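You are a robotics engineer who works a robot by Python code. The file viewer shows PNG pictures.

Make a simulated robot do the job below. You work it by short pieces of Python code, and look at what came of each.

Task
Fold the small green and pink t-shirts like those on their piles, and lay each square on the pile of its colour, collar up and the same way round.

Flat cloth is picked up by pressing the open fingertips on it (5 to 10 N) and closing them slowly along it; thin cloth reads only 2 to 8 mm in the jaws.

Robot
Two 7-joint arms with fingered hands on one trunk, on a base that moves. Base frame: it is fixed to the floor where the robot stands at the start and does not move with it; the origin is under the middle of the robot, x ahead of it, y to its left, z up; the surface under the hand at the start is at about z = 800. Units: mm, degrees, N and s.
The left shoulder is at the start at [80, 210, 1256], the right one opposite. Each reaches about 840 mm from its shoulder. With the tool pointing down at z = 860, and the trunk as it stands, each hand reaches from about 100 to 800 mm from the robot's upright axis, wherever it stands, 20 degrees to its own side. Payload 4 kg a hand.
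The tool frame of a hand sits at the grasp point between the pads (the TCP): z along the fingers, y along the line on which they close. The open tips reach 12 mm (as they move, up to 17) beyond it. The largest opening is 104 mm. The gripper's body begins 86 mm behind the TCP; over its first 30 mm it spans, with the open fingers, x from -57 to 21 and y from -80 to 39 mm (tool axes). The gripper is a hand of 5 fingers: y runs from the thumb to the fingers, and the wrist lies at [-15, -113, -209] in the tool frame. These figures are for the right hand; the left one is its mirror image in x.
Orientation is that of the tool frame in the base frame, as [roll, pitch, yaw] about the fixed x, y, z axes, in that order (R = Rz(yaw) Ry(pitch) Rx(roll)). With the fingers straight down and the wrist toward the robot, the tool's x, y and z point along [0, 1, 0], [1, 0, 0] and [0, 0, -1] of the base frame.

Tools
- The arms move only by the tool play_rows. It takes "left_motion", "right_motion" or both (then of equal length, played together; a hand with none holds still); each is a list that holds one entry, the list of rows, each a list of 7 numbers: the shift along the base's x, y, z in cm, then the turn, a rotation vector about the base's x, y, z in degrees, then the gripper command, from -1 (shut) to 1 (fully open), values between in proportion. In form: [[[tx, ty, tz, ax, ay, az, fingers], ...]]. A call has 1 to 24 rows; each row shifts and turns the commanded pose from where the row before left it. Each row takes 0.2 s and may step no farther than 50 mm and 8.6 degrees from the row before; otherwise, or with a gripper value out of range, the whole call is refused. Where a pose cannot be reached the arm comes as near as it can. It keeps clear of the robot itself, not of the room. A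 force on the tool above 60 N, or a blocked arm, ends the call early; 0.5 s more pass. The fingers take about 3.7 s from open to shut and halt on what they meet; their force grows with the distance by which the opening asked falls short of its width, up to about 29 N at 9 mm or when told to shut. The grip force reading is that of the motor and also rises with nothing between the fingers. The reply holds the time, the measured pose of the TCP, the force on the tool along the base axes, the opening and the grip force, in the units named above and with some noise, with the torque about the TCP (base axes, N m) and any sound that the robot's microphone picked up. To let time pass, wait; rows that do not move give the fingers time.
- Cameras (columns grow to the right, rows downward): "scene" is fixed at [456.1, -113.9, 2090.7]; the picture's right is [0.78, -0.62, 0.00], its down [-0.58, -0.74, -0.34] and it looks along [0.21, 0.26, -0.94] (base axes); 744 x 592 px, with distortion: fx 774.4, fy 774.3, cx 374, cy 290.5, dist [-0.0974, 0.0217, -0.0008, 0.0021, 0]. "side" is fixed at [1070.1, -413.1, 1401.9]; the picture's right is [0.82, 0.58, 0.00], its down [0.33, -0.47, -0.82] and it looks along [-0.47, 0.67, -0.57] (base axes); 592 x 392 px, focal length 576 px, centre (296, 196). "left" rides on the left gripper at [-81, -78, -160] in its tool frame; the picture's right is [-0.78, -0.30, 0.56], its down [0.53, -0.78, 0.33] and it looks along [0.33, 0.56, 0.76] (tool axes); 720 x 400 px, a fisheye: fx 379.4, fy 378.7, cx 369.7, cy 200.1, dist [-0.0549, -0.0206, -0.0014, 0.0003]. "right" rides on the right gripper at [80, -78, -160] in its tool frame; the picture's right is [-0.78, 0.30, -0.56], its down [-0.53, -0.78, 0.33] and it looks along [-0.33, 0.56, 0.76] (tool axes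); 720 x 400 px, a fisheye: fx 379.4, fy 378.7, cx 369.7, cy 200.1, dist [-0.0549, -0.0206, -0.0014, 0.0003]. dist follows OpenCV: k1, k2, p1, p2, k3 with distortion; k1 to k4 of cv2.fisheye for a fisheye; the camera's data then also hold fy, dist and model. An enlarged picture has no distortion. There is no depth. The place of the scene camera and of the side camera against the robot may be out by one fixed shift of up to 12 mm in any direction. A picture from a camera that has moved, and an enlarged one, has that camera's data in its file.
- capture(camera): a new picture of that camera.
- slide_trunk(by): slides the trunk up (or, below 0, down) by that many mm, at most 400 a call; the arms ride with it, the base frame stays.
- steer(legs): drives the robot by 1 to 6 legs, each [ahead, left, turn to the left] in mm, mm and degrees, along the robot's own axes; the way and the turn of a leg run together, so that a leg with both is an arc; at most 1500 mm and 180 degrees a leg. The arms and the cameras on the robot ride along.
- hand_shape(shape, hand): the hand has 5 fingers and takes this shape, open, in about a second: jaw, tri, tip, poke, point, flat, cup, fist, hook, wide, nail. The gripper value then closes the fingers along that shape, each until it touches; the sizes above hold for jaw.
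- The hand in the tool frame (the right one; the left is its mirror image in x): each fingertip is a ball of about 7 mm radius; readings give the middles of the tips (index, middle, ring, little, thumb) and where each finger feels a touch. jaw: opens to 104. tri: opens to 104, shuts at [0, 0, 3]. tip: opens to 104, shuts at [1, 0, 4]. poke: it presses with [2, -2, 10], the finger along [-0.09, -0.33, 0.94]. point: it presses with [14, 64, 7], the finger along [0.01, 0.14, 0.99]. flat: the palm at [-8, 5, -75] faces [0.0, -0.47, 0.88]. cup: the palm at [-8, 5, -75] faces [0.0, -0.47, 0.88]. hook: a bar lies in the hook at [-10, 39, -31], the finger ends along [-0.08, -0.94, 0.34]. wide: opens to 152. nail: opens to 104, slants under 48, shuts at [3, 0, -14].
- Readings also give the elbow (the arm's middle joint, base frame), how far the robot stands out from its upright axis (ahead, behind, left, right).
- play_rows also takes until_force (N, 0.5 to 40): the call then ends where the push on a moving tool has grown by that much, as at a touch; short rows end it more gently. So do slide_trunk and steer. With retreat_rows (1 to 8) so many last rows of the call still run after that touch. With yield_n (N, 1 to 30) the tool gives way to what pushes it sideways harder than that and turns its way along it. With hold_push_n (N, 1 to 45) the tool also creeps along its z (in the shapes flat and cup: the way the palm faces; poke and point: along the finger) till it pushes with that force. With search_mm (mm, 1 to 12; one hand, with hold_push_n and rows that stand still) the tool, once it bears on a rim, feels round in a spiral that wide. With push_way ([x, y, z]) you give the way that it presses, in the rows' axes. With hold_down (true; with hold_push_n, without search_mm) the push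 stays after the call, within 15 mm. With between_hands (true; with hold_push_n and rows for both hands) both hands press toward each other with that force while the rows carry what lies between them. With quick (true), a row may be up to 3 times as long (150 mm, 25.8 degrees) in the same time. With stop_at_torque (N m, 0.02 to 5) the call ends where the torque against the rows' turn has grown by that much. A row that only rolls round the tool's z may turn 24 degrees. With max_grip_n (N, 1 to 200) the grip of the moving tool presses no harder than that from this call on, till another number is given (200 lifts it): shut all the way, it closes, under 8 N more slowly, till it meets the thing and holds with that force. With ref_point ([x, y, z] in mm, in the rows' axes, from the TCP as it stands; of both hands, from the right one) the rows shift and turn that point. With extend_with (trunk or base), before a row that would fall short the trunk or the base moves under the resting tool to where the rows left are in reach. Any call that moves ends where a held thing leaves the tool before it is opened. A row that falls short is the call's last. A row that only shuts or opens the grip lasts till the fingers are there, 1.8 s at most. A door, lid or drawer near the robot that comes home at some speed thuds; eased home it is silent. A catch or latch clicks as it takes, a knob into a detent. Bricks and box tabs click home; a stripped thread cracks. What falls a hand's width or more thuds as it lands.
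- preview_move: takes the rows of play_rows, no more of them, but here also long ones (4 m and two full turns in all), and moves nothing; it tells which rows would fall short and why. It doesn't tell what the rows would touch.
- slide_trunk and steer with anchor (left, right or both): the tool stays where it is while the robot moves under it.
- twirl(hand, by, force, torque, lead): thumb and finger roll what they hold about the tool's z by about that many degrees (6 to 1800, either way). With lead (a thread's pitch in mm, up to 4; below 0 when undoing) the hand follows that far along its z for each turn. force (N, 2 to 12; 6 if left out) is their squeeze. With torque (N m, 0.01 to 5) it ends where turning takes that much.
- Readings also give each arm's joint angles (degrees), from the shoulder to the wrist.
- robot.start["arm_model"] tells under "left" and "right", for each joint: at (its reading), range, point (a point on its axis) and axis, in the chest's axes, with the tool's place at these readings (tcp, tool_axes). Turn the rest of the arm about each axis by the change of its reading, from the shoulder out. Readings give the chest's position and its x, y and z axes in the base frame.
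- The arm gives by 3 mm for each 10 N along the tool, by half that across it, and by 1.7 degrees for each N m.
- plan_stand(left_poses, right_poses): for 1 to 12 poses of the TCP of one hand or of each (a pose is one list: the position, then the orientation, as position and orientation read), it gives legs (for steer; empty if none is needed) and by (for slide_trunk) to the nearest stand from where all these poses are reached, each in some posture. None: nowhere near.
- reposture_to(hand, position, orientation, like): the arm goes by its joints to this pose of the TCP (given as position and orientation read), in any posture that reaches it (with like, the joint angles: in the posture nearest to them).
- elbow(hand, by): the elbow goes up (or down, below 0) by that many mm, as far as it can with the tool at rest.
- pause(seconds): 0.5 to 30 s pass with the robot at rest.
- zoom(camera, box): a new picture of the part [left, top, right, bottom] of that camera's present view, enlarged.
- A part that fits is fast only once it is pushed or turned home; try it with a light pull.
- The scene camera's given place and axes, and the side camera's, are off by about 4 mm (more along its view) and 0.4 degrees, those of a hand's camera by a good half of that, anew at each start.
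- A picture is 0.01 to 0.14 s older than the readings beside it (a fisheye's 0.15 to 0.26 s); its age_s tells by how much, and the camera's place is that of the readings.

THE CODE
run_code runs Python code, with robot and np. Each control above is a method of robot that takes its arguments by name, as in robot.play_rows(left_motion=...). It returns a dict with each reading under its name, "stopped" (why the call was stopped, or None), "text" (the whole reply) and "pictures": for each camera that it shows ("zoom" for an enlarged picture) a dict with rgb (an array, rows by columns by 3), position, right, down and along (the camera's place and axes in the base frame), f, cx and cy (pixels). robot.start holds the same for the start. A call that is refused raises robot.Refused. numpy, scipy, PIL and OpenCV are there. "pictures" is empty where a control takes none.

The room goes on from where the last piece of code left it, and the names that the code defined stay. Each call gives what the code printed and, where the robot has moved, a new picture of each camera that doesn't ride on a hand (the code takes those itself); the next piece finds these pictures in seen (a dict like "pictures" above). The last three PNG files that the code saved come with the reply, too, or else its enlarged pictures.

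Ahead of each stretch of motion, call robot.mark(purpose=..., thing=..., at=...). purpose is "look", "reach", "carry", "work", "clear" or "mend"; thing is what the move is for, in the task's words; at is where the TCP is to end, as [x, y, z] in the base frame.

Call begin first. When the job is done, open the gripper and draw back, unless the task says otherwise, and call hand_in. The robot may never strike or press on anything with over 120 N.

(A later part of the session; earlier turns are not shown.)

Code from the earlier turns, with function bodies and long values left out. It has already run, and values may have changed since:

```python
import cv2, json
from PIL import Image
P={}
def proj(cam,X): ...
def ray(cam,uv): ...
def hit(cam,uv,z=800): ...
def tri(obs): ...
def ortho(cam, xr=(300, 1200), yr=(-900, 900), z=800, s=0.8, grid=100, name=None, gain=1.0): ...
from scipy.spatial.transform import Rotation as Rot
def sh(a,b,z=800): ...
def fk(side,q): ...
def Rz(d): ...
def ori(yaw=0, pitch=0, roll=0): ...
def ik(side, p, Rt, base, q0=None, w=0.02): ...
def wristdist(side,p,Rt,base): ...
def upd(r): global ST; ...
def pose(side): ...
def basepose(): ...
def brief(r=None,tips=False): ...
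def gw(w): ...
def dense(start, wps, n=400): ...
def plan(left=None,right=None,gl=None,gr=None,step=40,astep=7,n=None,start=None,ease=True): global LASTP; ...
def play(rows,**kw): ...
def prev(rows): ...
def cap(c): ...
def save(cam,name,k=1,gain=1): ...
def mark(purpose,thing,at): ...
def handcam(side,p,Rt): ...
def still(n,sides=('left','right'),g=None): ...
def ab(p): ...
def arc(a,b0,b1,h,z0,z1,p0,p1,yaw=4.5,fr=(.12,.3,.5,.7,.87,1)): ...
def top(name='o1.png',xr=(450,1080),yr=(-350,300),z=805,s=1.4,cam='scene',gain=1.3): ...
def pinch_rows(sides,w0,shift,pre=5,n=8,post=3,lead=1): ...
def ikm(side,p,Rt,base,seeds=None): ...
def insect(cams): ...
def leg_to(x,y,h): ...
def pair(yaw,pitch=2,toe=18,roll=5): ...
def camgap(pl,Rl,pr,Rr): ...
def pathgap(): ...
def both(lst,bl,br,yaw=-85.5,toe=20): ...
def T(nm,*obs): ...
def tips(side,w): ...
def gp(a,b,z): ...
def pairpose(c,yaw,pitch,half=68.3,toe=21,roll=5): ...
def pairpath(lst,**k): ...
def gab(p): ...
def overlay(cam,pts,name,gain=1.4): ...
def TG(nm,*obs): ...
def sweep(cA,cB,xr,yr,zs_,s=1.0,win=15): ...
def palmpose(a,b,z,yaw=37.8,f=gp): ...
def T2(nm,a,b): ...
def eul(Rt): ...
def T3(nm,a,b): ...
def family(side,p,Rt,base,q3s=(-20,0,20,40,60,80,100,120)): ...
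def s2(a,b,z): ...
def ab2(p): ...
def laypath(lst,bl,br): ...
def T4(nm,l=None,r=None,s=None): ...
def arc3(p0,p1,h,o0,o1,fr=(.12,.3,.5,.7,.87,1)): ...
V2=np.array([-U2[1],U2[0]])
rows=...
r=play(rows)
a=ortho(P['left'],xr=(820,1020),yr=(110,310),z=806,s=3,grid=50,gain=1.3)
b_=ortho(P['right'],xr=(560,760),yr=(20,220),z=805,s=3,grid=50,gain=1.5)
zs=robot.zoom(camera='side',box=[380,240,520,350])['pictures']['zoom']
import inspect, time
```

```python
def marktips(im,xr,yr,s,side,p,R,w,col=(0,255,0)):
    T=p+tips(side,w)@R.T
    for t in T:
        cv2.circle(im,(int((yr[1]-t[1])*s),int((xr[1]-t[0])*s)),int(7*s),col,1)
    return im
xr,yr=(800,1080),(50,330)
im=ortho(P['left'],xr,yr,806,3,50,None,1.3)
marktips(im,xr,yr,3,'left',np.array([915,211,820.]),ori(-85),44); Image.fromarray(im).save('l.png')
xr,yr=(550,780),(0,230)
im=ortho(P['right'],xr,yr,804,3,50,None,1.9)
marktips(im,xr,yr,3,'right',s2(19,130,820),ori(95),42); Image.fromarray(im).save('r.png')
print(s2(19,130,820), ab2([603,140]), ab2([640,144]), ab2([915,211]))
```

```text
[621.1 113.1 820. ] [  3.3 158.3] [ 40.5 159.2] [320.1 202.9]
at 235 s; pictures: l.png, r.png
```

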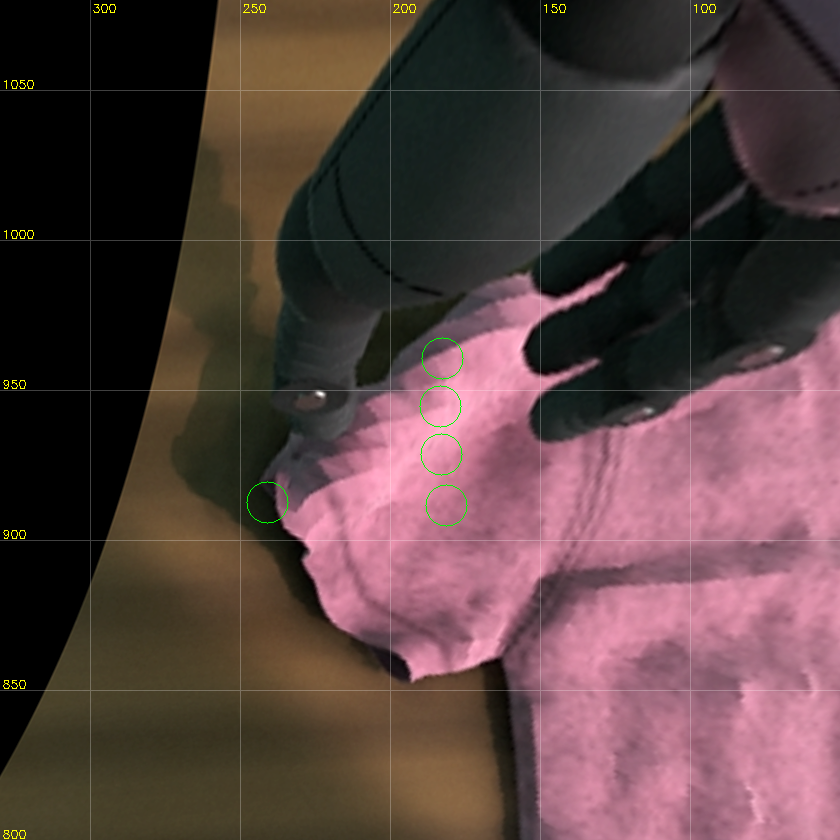

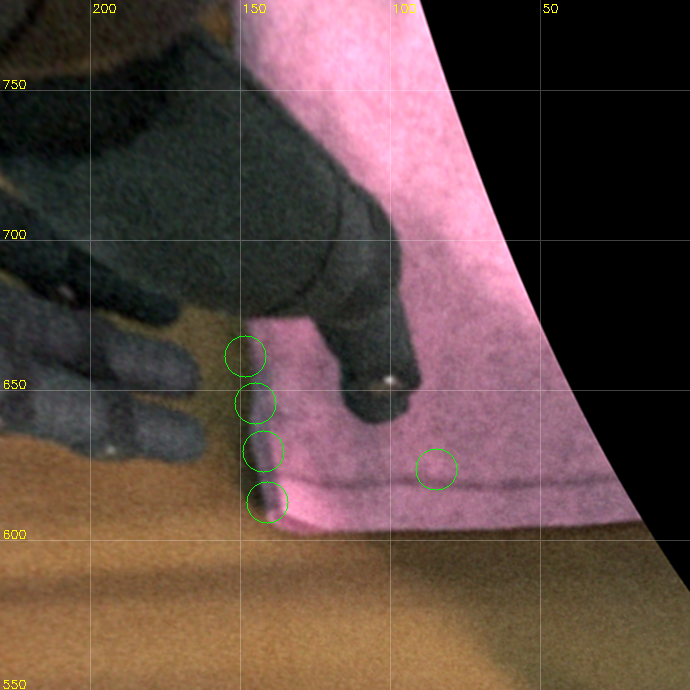

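```python
pl=np.array([911,207,822.]); pr=s2(19,130,821)
mark('reach','pink t-shirt: left cuff and hem corner',pl)
rows=plan(left=[(pl,ori(-85))],right=[(pr,ori(95))],gl=gw(46),gr=gw(43),step=20)
prev(rows)
r=play(rows); brief(r)
sh=-np.array([*V2,0])
mark('work','pinch the pink t-shirt',pl+22*sh)
r=play(pinch_rows(['left','right'],{'left':46,'right':43},{'left':22*sh,'right':20*sh},pre=6,n=9),hold_push_n=7,max_grip_n=18); brief(r,True)
for c in ('left','right','side'): cap(c)
save(P['left'],'l.png',1.5,1.2); save(P['right'],'r.png',1.5,1.7)
```

```text
4 rows: every row is in reach
left fingertips at the last pose, as now bent (base frame): [[908.0, 178.0, 817.0], [925.0, 179.0, 817.0], [942.0, 180.0, 821.0], [956.0, 179.0, 833.0], [909.0, 237.0, 819.0]]
right fingertips at the last pose, as now bent (base frame): [[613.0, 137.0, 816.0], [630.0, 138.0, 816.0], [646.0, 140.0, 819.0], [661.0, 144.0, 832.0], [623.0, 85.0, 817.0]]
left [911.2, 207.7, 821.1] [180.0, -0.2, 4.7] F [-2.1, 0.7, 0.7] w 44.5 g 0.1 el [617.0, 353.0, 1069.0]
right [620.5, 112.4, 820.7] [179.7, -0.1, -175.1] F [-0.3, -0.5, 0.8] w 41.1 g 0.0 el [433.0, -204.0, 958.0]
t 235.9 base (353.1, 15.4, 3.8, 1258.2)
left [913.9, 186.1, 812.5] [179.8, -0.4, 4.7] F [-0.9, 2.7, 7.5] w 7.4 g 17.7 el [622.0, 341.0, 1067.0]
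    [[-5.5, 10.8, 4.3], [10.1, 8.3, 1.9], [28.3, 5.7, 1.1], [42.7, 8.0, -11.7], [-1.6, -2.6, 0.5]] [19.9, 52.7, -53.4, 36.9, 78.7, -74.4, -89.4]
right [622.9, 94.8, 811.9] [179.2, 0.0, -175.2] F [0.0, 1.7, 6.9] w 10.4 g 18.2 el [428.0, -218.0, 960.0]
    [[5.9, 12.5, 4.8], [-11.7, 11.6, 3.3], [-27.4, 8.1, 1.0], [-41.6, 8.5, -12.4], [1.9, -1.8, -1.2]] [-66.3, -3.5, 28.8, 100.8, 32.1, -74.7, -55.0]
t 240.0 base (353.1, 15.4, 3.8, 1258.3)
at 240 s; pictures: scene, side, l.png, r.png
```

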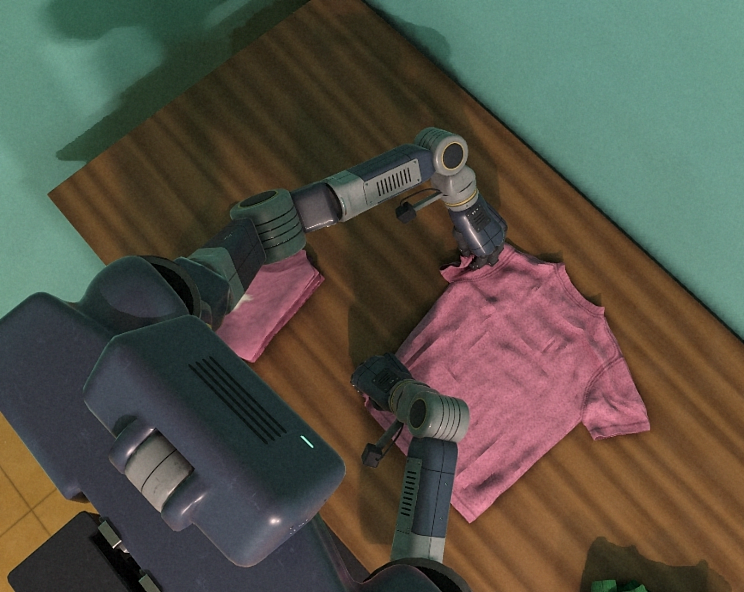

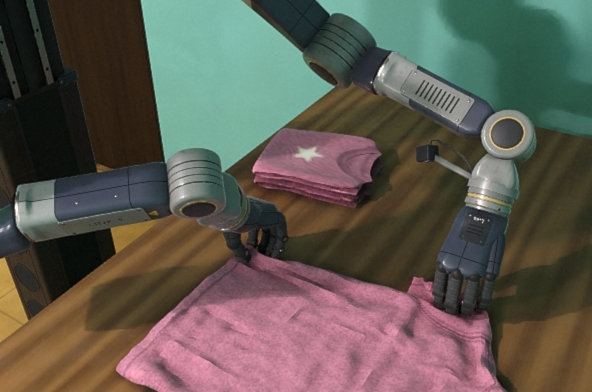

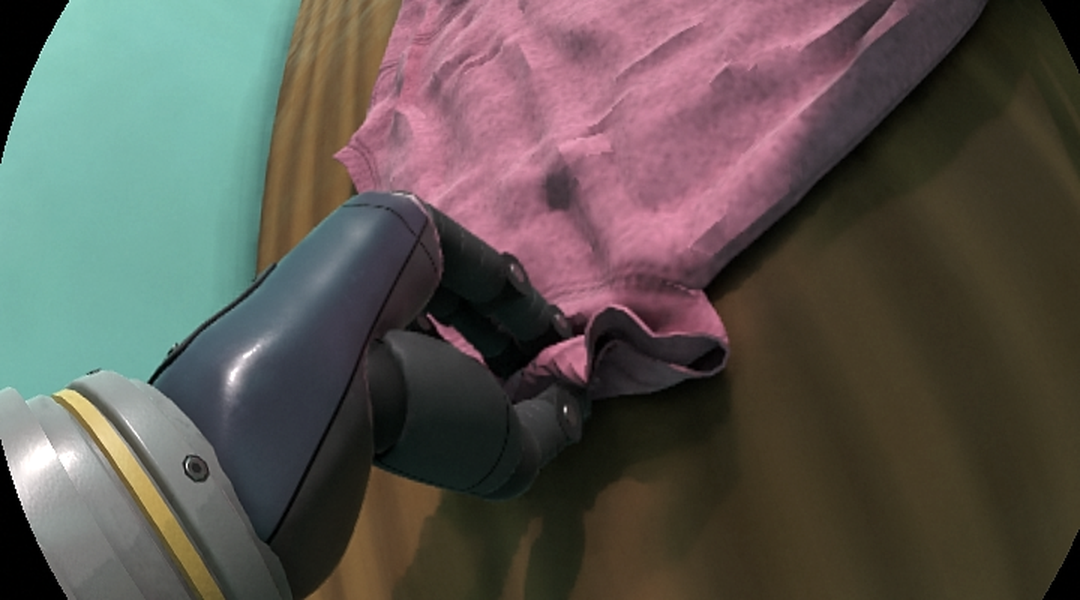

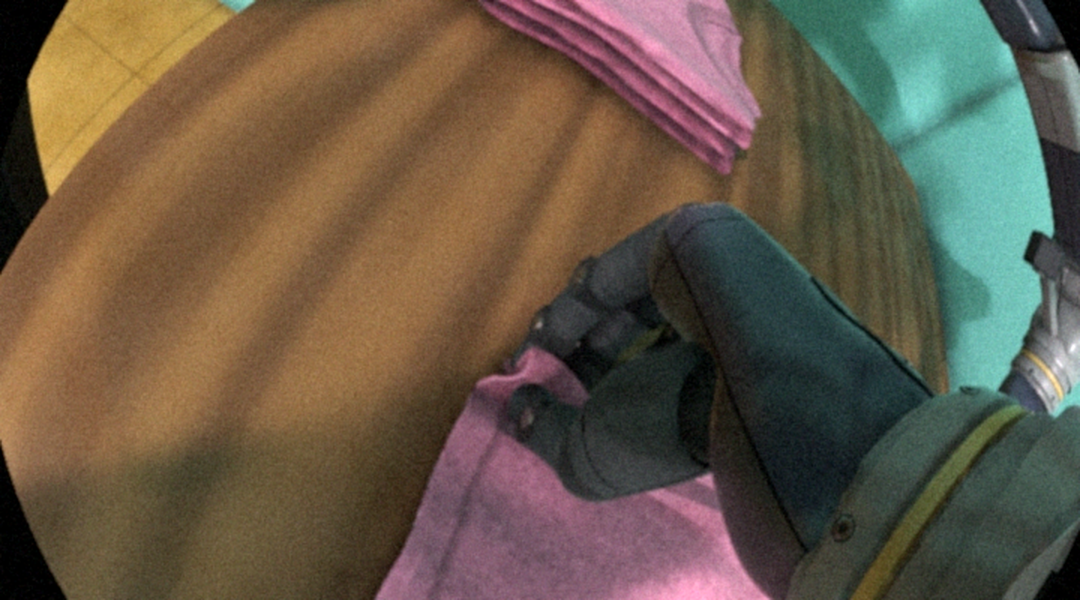

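```python
cap('scene'); top('t.png',(550,1100),(-300,300),803,1.8)
print(ab2(pose('left')[0]),ab2(pose('right')[0]))
```

```text
[316.9 178.2] [ 19.3 111.6]
at 240 s; pictures: t.png
```

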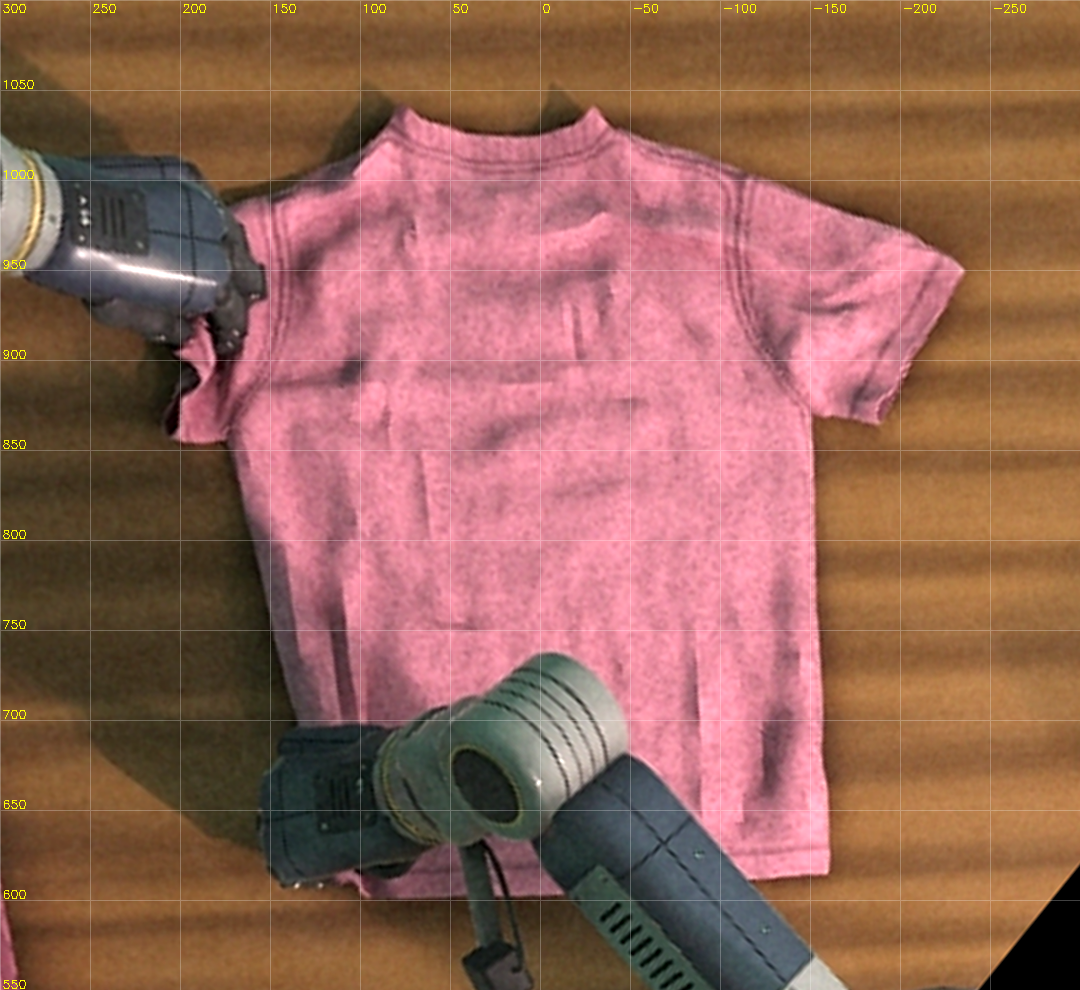

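```python
O2=np.array([606.3,-8.2]); h2=2.8; U2=np.array([np.cos(np.radians(h2)),np.sin(np.radians(h2))]); V2=np.array([-U2[1],U2[0]])
pl0,pr0=pose('left')[0],pose('right')[0]
print(ab2(pl0),ab2(pr0))
pl1=s2(319,6,842); pr1=s2(21,58,834)
wl=arc3(pl0,pl1,58,(-85,0,0),(-87,-18,0)); wr=arc3(pr0,pr1,30,(95,0,0),(93,20,0))
rows=plan(left=wl,right=wr,step=20); prev(rows); print(pathgap())
mark('work','fold the left side of the pink t-shirt over its back',pl1)
r=play(rows); brief(r,True)
for c in ('left','right','side','scene'): cap(c)
save(P['left'],'l.png',1.5,1.2); save(P['right'],'r.png',1.5,1.7); top('t.png',(550,1100),(-300,300),806,1.8)
```

```text
[316.7 179. ] [ 21.6 102.1]
13 rows: every row is in reach
left fingertips at the last pose, as now bent (base frame): [[918.0, 4.0, 831.0], [935.0, 7.0, 834.0], [952.0, 9.0, 835.0], [966.0, 4.0, 847.0], [922.0, 16.0, 839.0]]
right fingertips at the last pose, as now bent (base frame): [[617.0, 61.0, 830.0], [634.0, 61.0, 831.0], [652.0, 58.0, 831.0], [666.0, 55.0, 844.0], [622.0, 46.0, 830.0]]
327.7223223414173
left [924.0, 12.6, 838.1] [-161.6, 0.1, 3.1] F [-1.7, 1.0, 0.4] w 1.8 g 18.0 el [684.0, 214.0, 1119.0]
    [[-8.1, 11.5, 5.3], [11.8, 6.5, 3.0], [27.8, 2.2, 0.7], [42.0, 3.9, -12.3], [-2.9, -2.4, 1.0]] [-11.6, 64.5, -59.2, 25.5, 68.8, -69.6, -62.0]
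right [624.8, 47.7, 829.9] [160.4, -0.1, -176.8] F [0.4, 0.7, 1.9] w 10.1 g 18.1 el [387.0, -277.0, 977.0]
    [[7.5, 14.1, 4.2], [-11.7, 11.6, 3.3], [-27.4, 8.1, 1.0], [-41.6, 8.5, -12.4], [1.9, -1.8, -1.2]] [-56.8, -17.9, 33.1, 103.8, 63.9, -67.8, -76.3]
t 243.2 base (353.1, 15.4, 3.8, 1257.4)
at 243 s; pictures: scene, side, l.png, r.png, t.png
```

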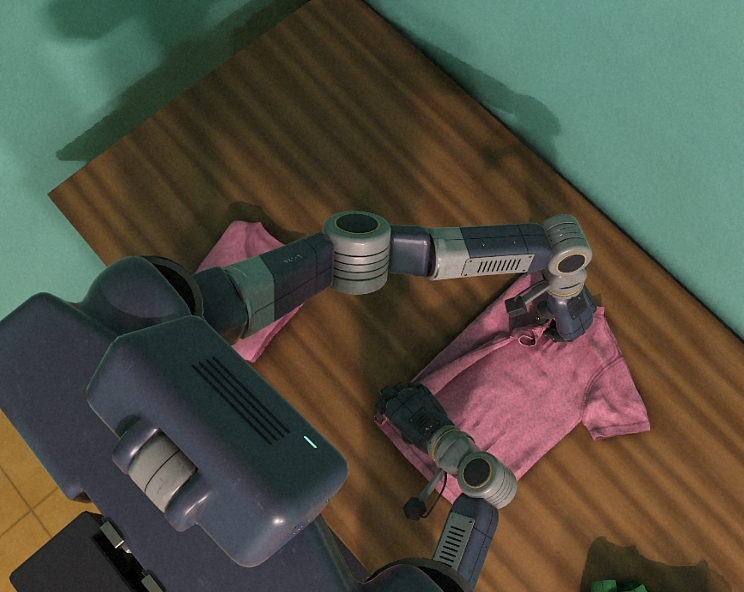

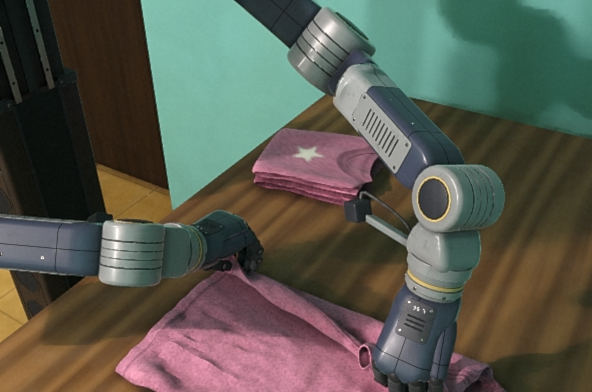

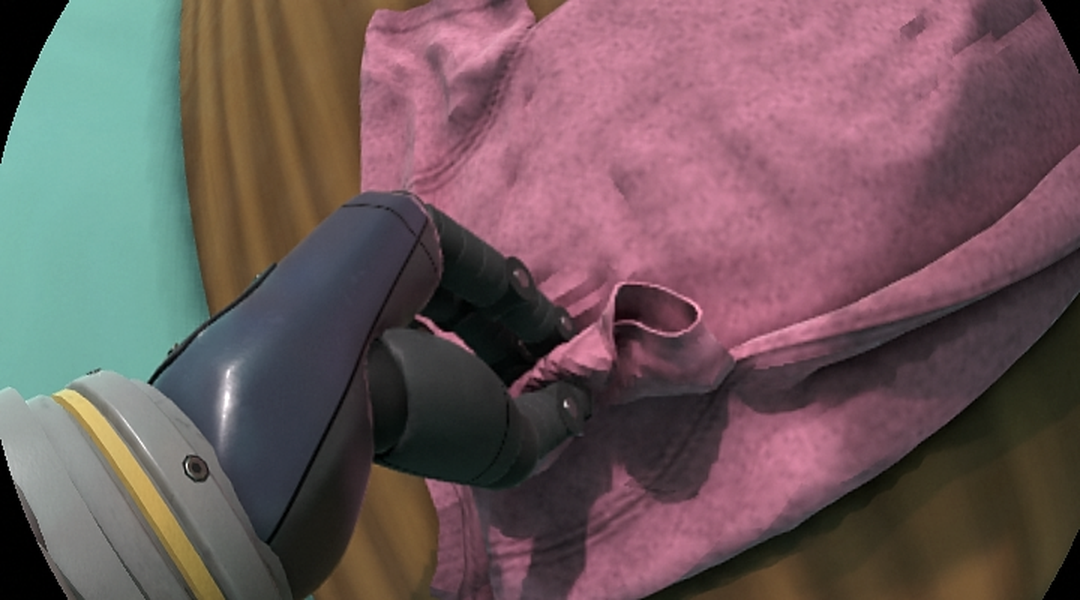

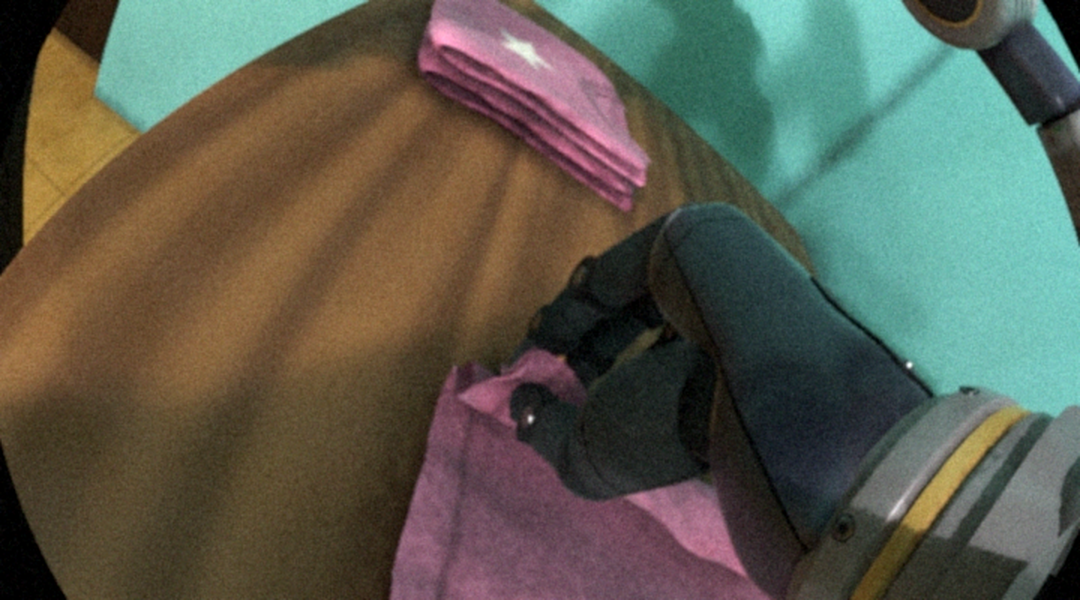

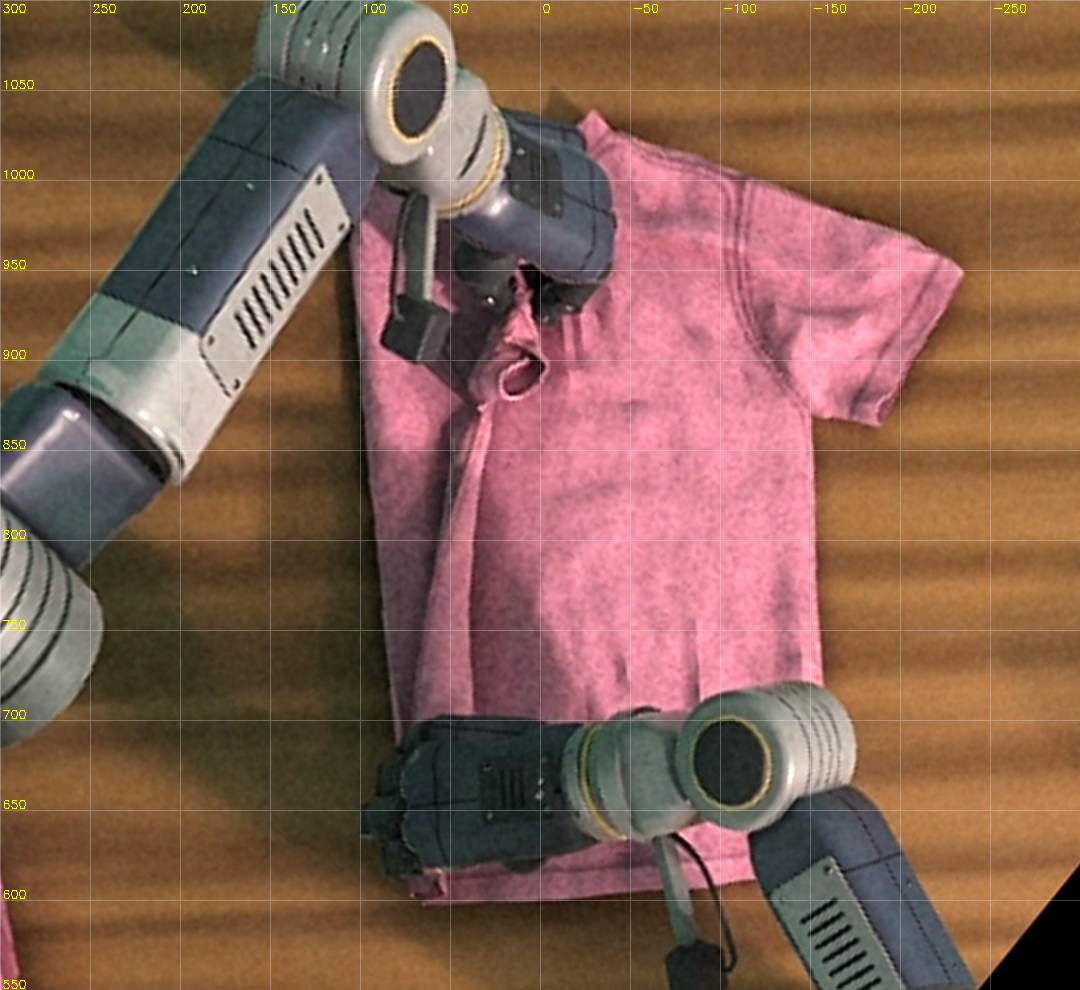

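```python
def digit(side,k,w):
    T=tips(side,w); return T[4] if k=='t' else (T[0]+T[1])/2
def bydigit(side,k,pt,R,w): return (np.asarray(pt)-R@digit(side,k,w),R)
def manual(paths):
    # paths: side -> list of (p,R,g), one per row
    out={};PP={}
    for s,L in paths.items():
        p,R=pose(s); rws=[]; ps=[p];Rs=[R]
        for q,Q,g in L:
            rws.append([float(x) for x in(*((q-p)/10),*np.degrees(Rot.from_matrix(Q@R.T).as_rotvec()),g)]); p,R=q,Q; ps.append(q);Rs.append(Q)
        out[s+'_motion']=[rws]; PP[s]=(np.array(ps),Rot.from_matrix(np.array(Rs)))
    global LASTP; LASTP=PP
    return out
sm=lambda f: f*f*(3-2*f)
N=11; Ll=[];Lr=[]
for i in range(N):
    f=(i+1)/N; w=min(54,10+46*f*1.1); wl_=max(4,w-6*(1-f)); e=sm(f)
    wreal=max(6,w-6)
    Ll.append((*bydigit('left','t',s2(317,9-2*e,838-15*e),ori(-87,-18+32*e),wreal if i<N-1 else w),gw(w)))
    Lr.append((*bydigit('right','f',s2(22,68-4*e,831-9*e),ori(93,20-34*e),wreal+4 if i<N-1 else w),gw(w)))
rows=manual({'left':Ll,'right':Lr}); prev(rows); print(np.round(rows['left_motion'][0],2)[[0,1,-1]],np.round(rows['right_motion'][0],2)[[0,1,-1]],pathgap())
```

```text
11 rows: every row is in reach
left fingertips at the last pose, as now bent (base frame): [[917.0, -31.0, 832.0], [935.0, -24.0, 833.0], [952.0, -19.0, 834.0], [966.0, -17.0, 847.0], [921.0, -16.0, 833.0]]
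right fingertips at the last pose, as now bent (base frame): [[616.0, 37.0, 826.0], [634.0, 36.0, 828.0], [651.0, 34.0, 831.0], [665.0, 39.0, 843.0], [622.0, 23.0, 835.0]]
[[-0.1 -0.9 -0.1 -1.1 -0.2 -0.1 -0.7]
 [ 0.  -0.2 -0.1 -2.  -0.1 -0.  -0.6]
 [ 0.  -0.3  0.1 -0.7 -0.   0.   0. ]] [[-0.2 -0.1  0.  -0.4 -0.1 -0.2 -0.7]
 [ 0.  -0.2 -0.1 -2.2 -0.1  0.  -0.6]
 [ 0.  -0.1  0.1 -0.8 -0.  -0.   0. ]] 320.513399594922
at 243 s; pictures: scene, side
```

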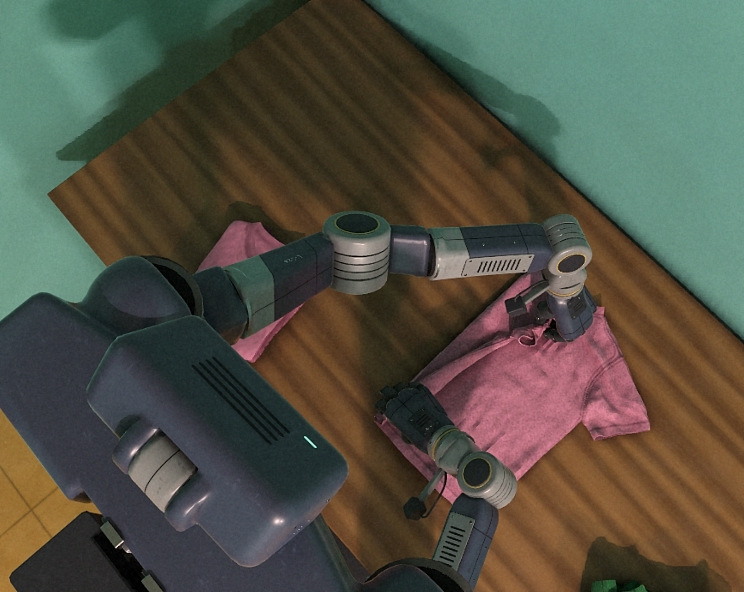

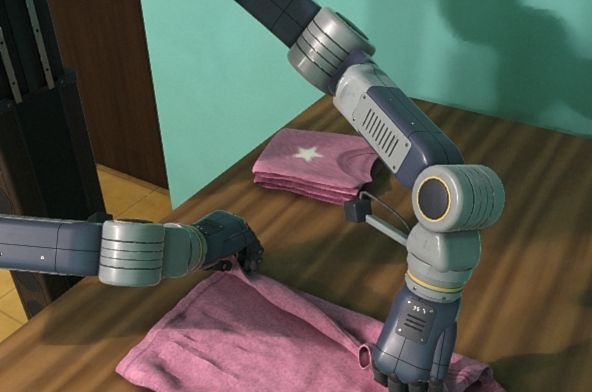

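```python
def blend(side,L,k=4):
    d=pose(side)[0]-L[0][0]
    return [(p+d*max(0,1-(i+1)/k),R,g) for i,(p,R,g) in enumerate(L)]
rows=manual({'left':blend('left',Ll),'right':blend('right',Lr)})
mark('work','let the left side of the pink t-shirt go and brush it flat',Ll[-1][0])
r=play(rows); brief(r,True)
for c in ('left','right','side','scene'): cap(c)
save(P['left'],'l.png',1.5,1.2); save(P['right'],'r.png',1.5,1.7); top('t.png',(550,1100),(-300,300),806,1.8)
```

```text
left [924.3, -18.6, 834.7] [166.2, -0.1, 3.1] F [-3.5, -0.5, 0.1] w 53.3 g 0.1 el [651.0, 245.0, 1069.0]
    [[-5.4, 33.9, 4.4], [10.3, 34.6, 3.9], [27.6, 35.0, 0.4], [42.5, 36.3, -11.6], [-0.5, -35.0, 3.2]] [-4.2, 54.0, -41.5, 27.4, 86.5, -64.6, -88.0]
right [623.5, 24.9, 834.2] [-165.9, 0.0, -176.9] F [-0.9, 1.8, -0.8] w 52.5 g 0.0 el [427.0, -218.0, 959.0]
    [[5.9, 33.6, 4.1], [-11.3, 34.4, 4.2], [-28.4, 34.8, -0.2], [-42.4, 36.1, -12.0], [-0.4, -35.5, 3.1]] [-65.0, -3.5, 29.0, 110.0, 19.6, -92.2, -49.3]
t 246.0 base (353.1, 15.4, 3.8, 1257.4)
at 246 s; pictures: scene, side, l.png, r.png, t.png
```

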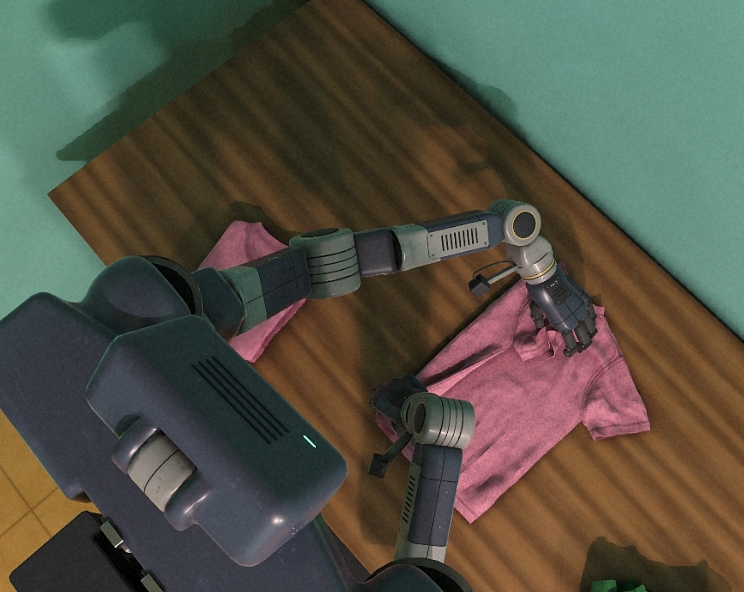

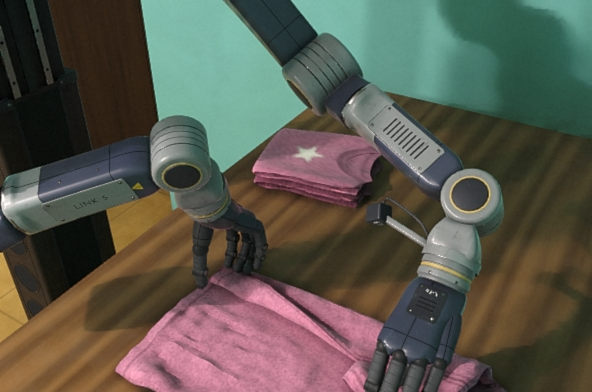

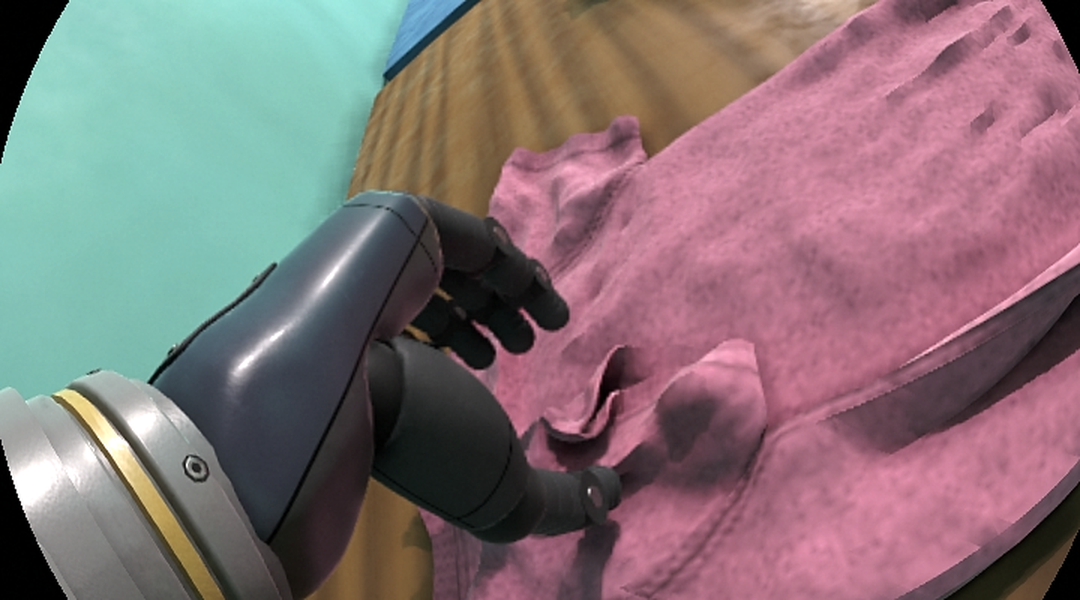

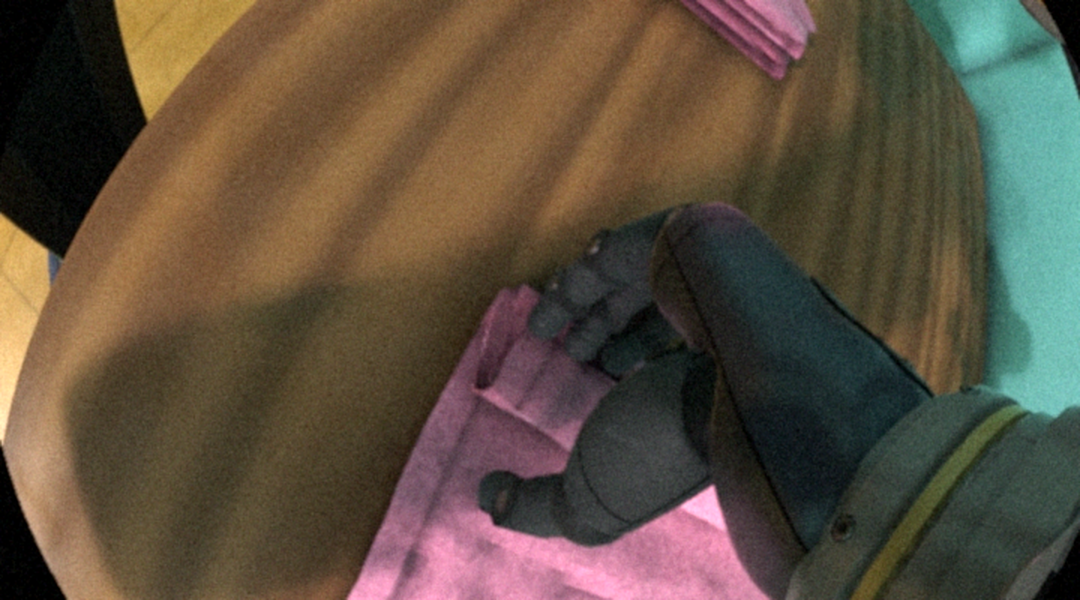

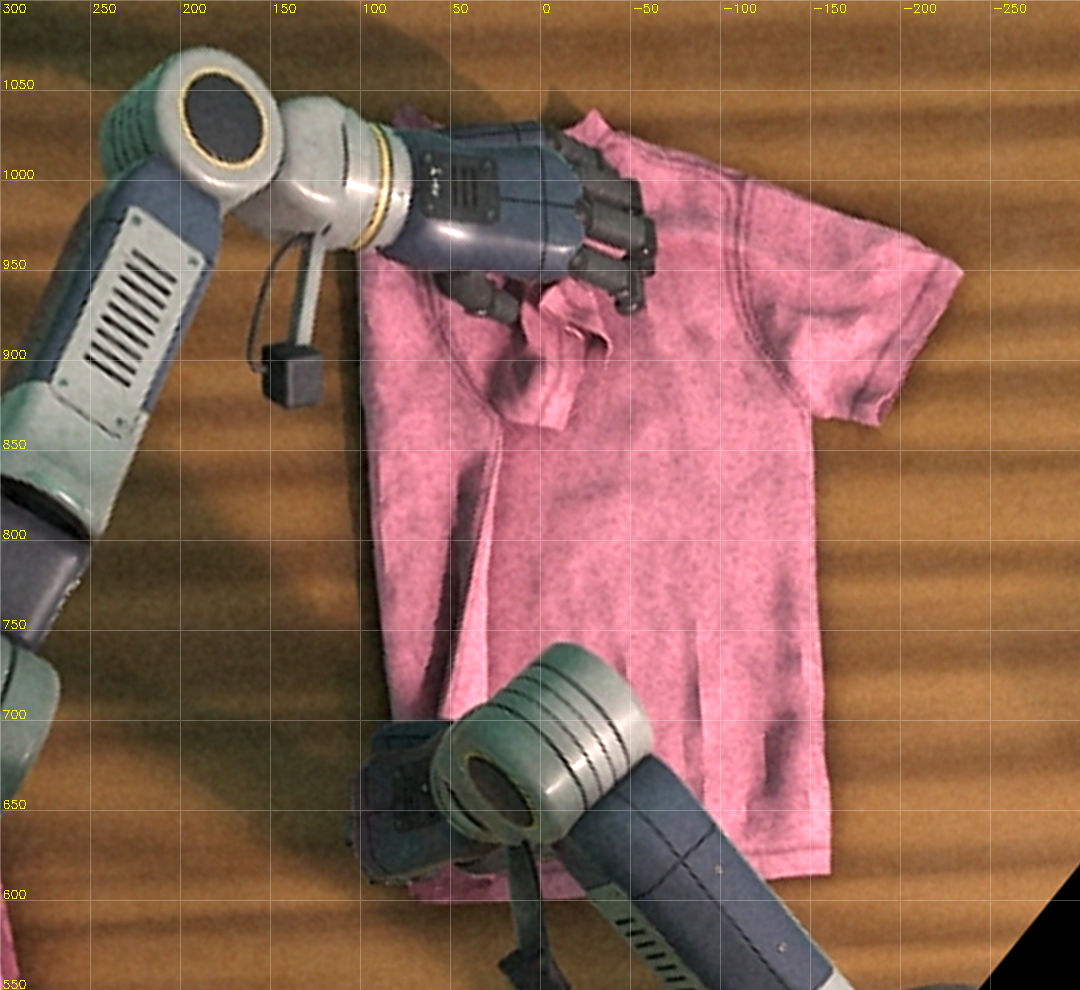

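```python
z=robot.zoom(camera='right',box=[280,150,480,300])
z=robot.zoom(camera='side',box=[170,220,400,380])
im=ortho(P['right'],(570,720),(-30,110),812,6,10,None,1.7); Image.fromarray(im).save('r.png')
Image.fromarray(z['pictures']['zoom']['rgb']).save('s.png')
z=robot.zoom(camera='right',box=[280,150,480,300]); Image.fromarray(np.clip(z['pictures']['zoom']['rgb']*1.6,0,255).astype(np.uint8)).save('z.png')
```

```text
at 246 s; pictures: r.png, s.png, z.png
```

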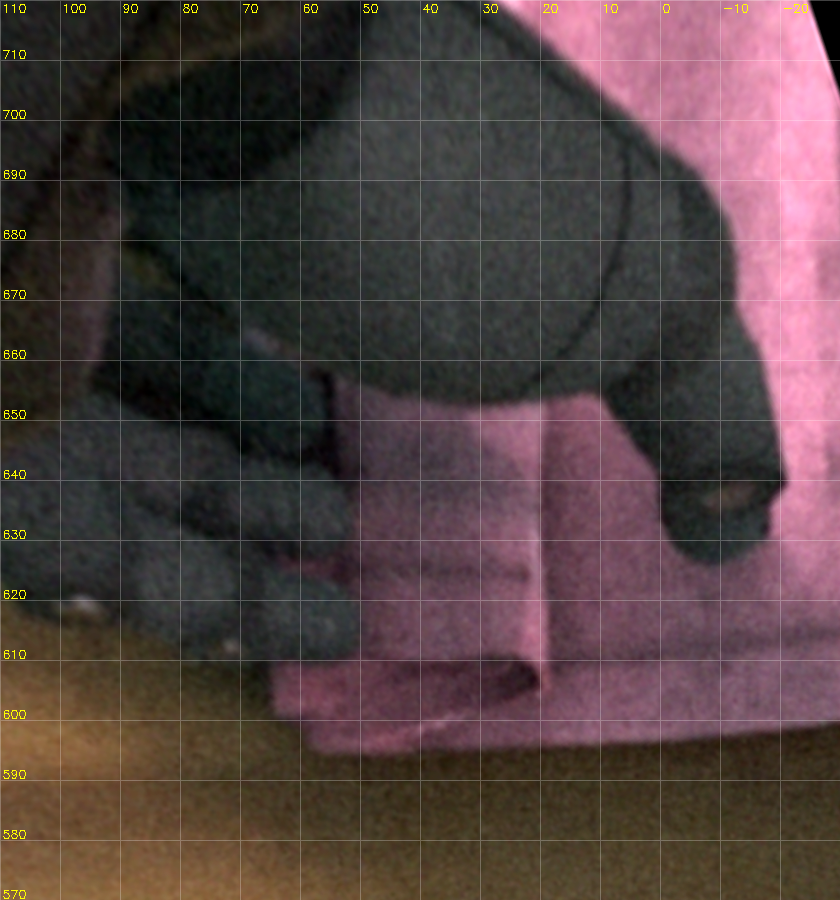

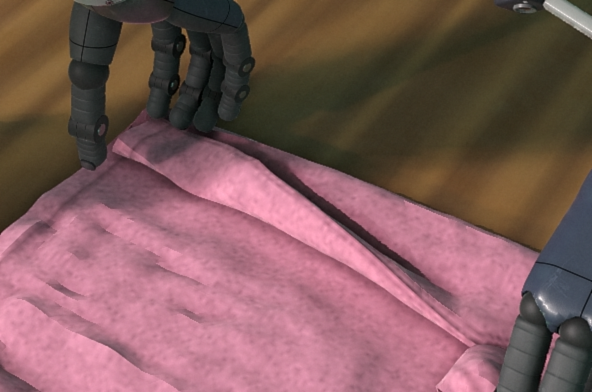

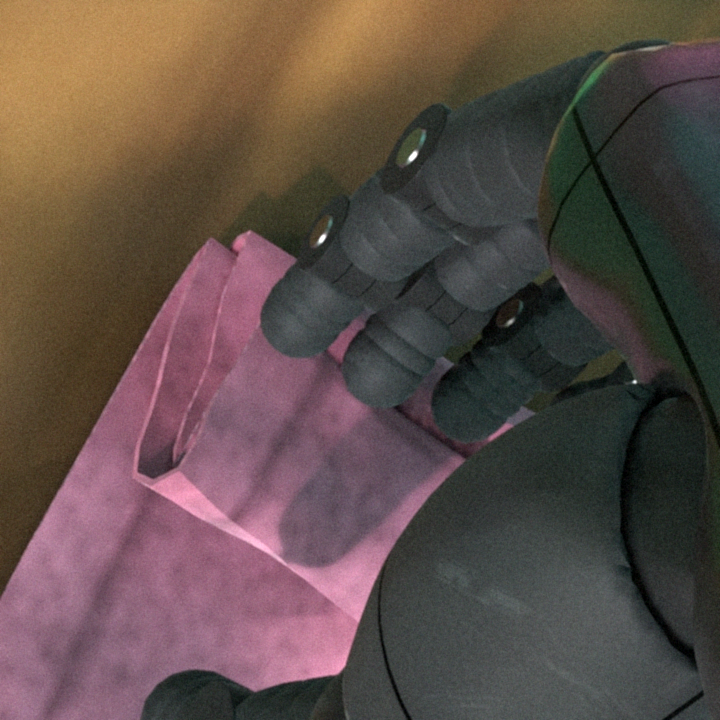

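```python
Rl=ori(-87,14);Rr=ori(93,-14)
wl=[bydigit('left','t',s2(317,b,z),Rl,54) for b,z in((2,821),(-25,820),(-55,820),(-72,824),(-80,845))]
wr=[bydigit('right','f',s2(23,b,z),Rr,54) for b,z in((60,817),(35,817),(0,816.5),(-22,819),(-40,842))]
rows=plan(left=wl,right=wr,step=12); prev(rows)
mark('work','brush the left flap of the pink t-shirt flat',wl[-1][0])
r=play(rows); brief(r,True)
for c in ('left','right','side','scene'): cap(c)
save(P['left'],'l.png',1.5,1.2); save(P['right'],'r.png',1.5,1.7); top('t.png',(550,1100),(-300,300),806,1.8)
```

```text
12 rows: every row is in reach
left fingertips at the last pose, as now bent (base frame): [[924.0, -139.0, 861.0], [941.0, -138.0, 861.0], [958.0, -138.0, 865.0], [972.0, -135.0, 877.0], [927.0, -72.0, 845.0]]
right fingertips at the last pose, as now bent (base frame): [[623.0, -49.0, 842.0], [640.0, -47.0, 842.0], [657.0, -44.0, 845.0], [672.0, -40.0, 857.0], [633.0, -114.0, 859.0]]
left [928.5, -105.4, 856.8] [165.9, 0.3, 3.1] F [-1.0, 1.8, -0.3] w 53.4 g 0.0 el [669.0, 182.0, 1101.0]
    [[-5.4, 33.9, 4.4], [10.3, 34.6, 3.9], [27.6, 35.0, 0.4], [42.5, 36.3, -11.6], [-0.5, -35.0, 3.2]] [-18.0, 61.4, -37.5, 15.2, 87.9, -59.7, -86.6]
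right [630.9, -80.2, 854.8] [-166.0, 0.0, -176.9] F [0.9, 1.6, -1.4] w 52.6 g 0.1 el [396.0, -259.0, 971.0]
    [[5.6, 33.4, 4.2], [-11.3, 34.4, 4.2], [-28.4, 34.8, -0.2], [-42.4, 36.1, -12.0], [-0.4, -35.5, 3.1]] [-58.2, -14.1, 41.3, 119.6, 31.2, -98.8, -62.9]
t 249.0 base (353.1, 15.4, 3.8, 1258.6)
at 249 s; pictures: scene, side, l.png, r.png, t.png
```

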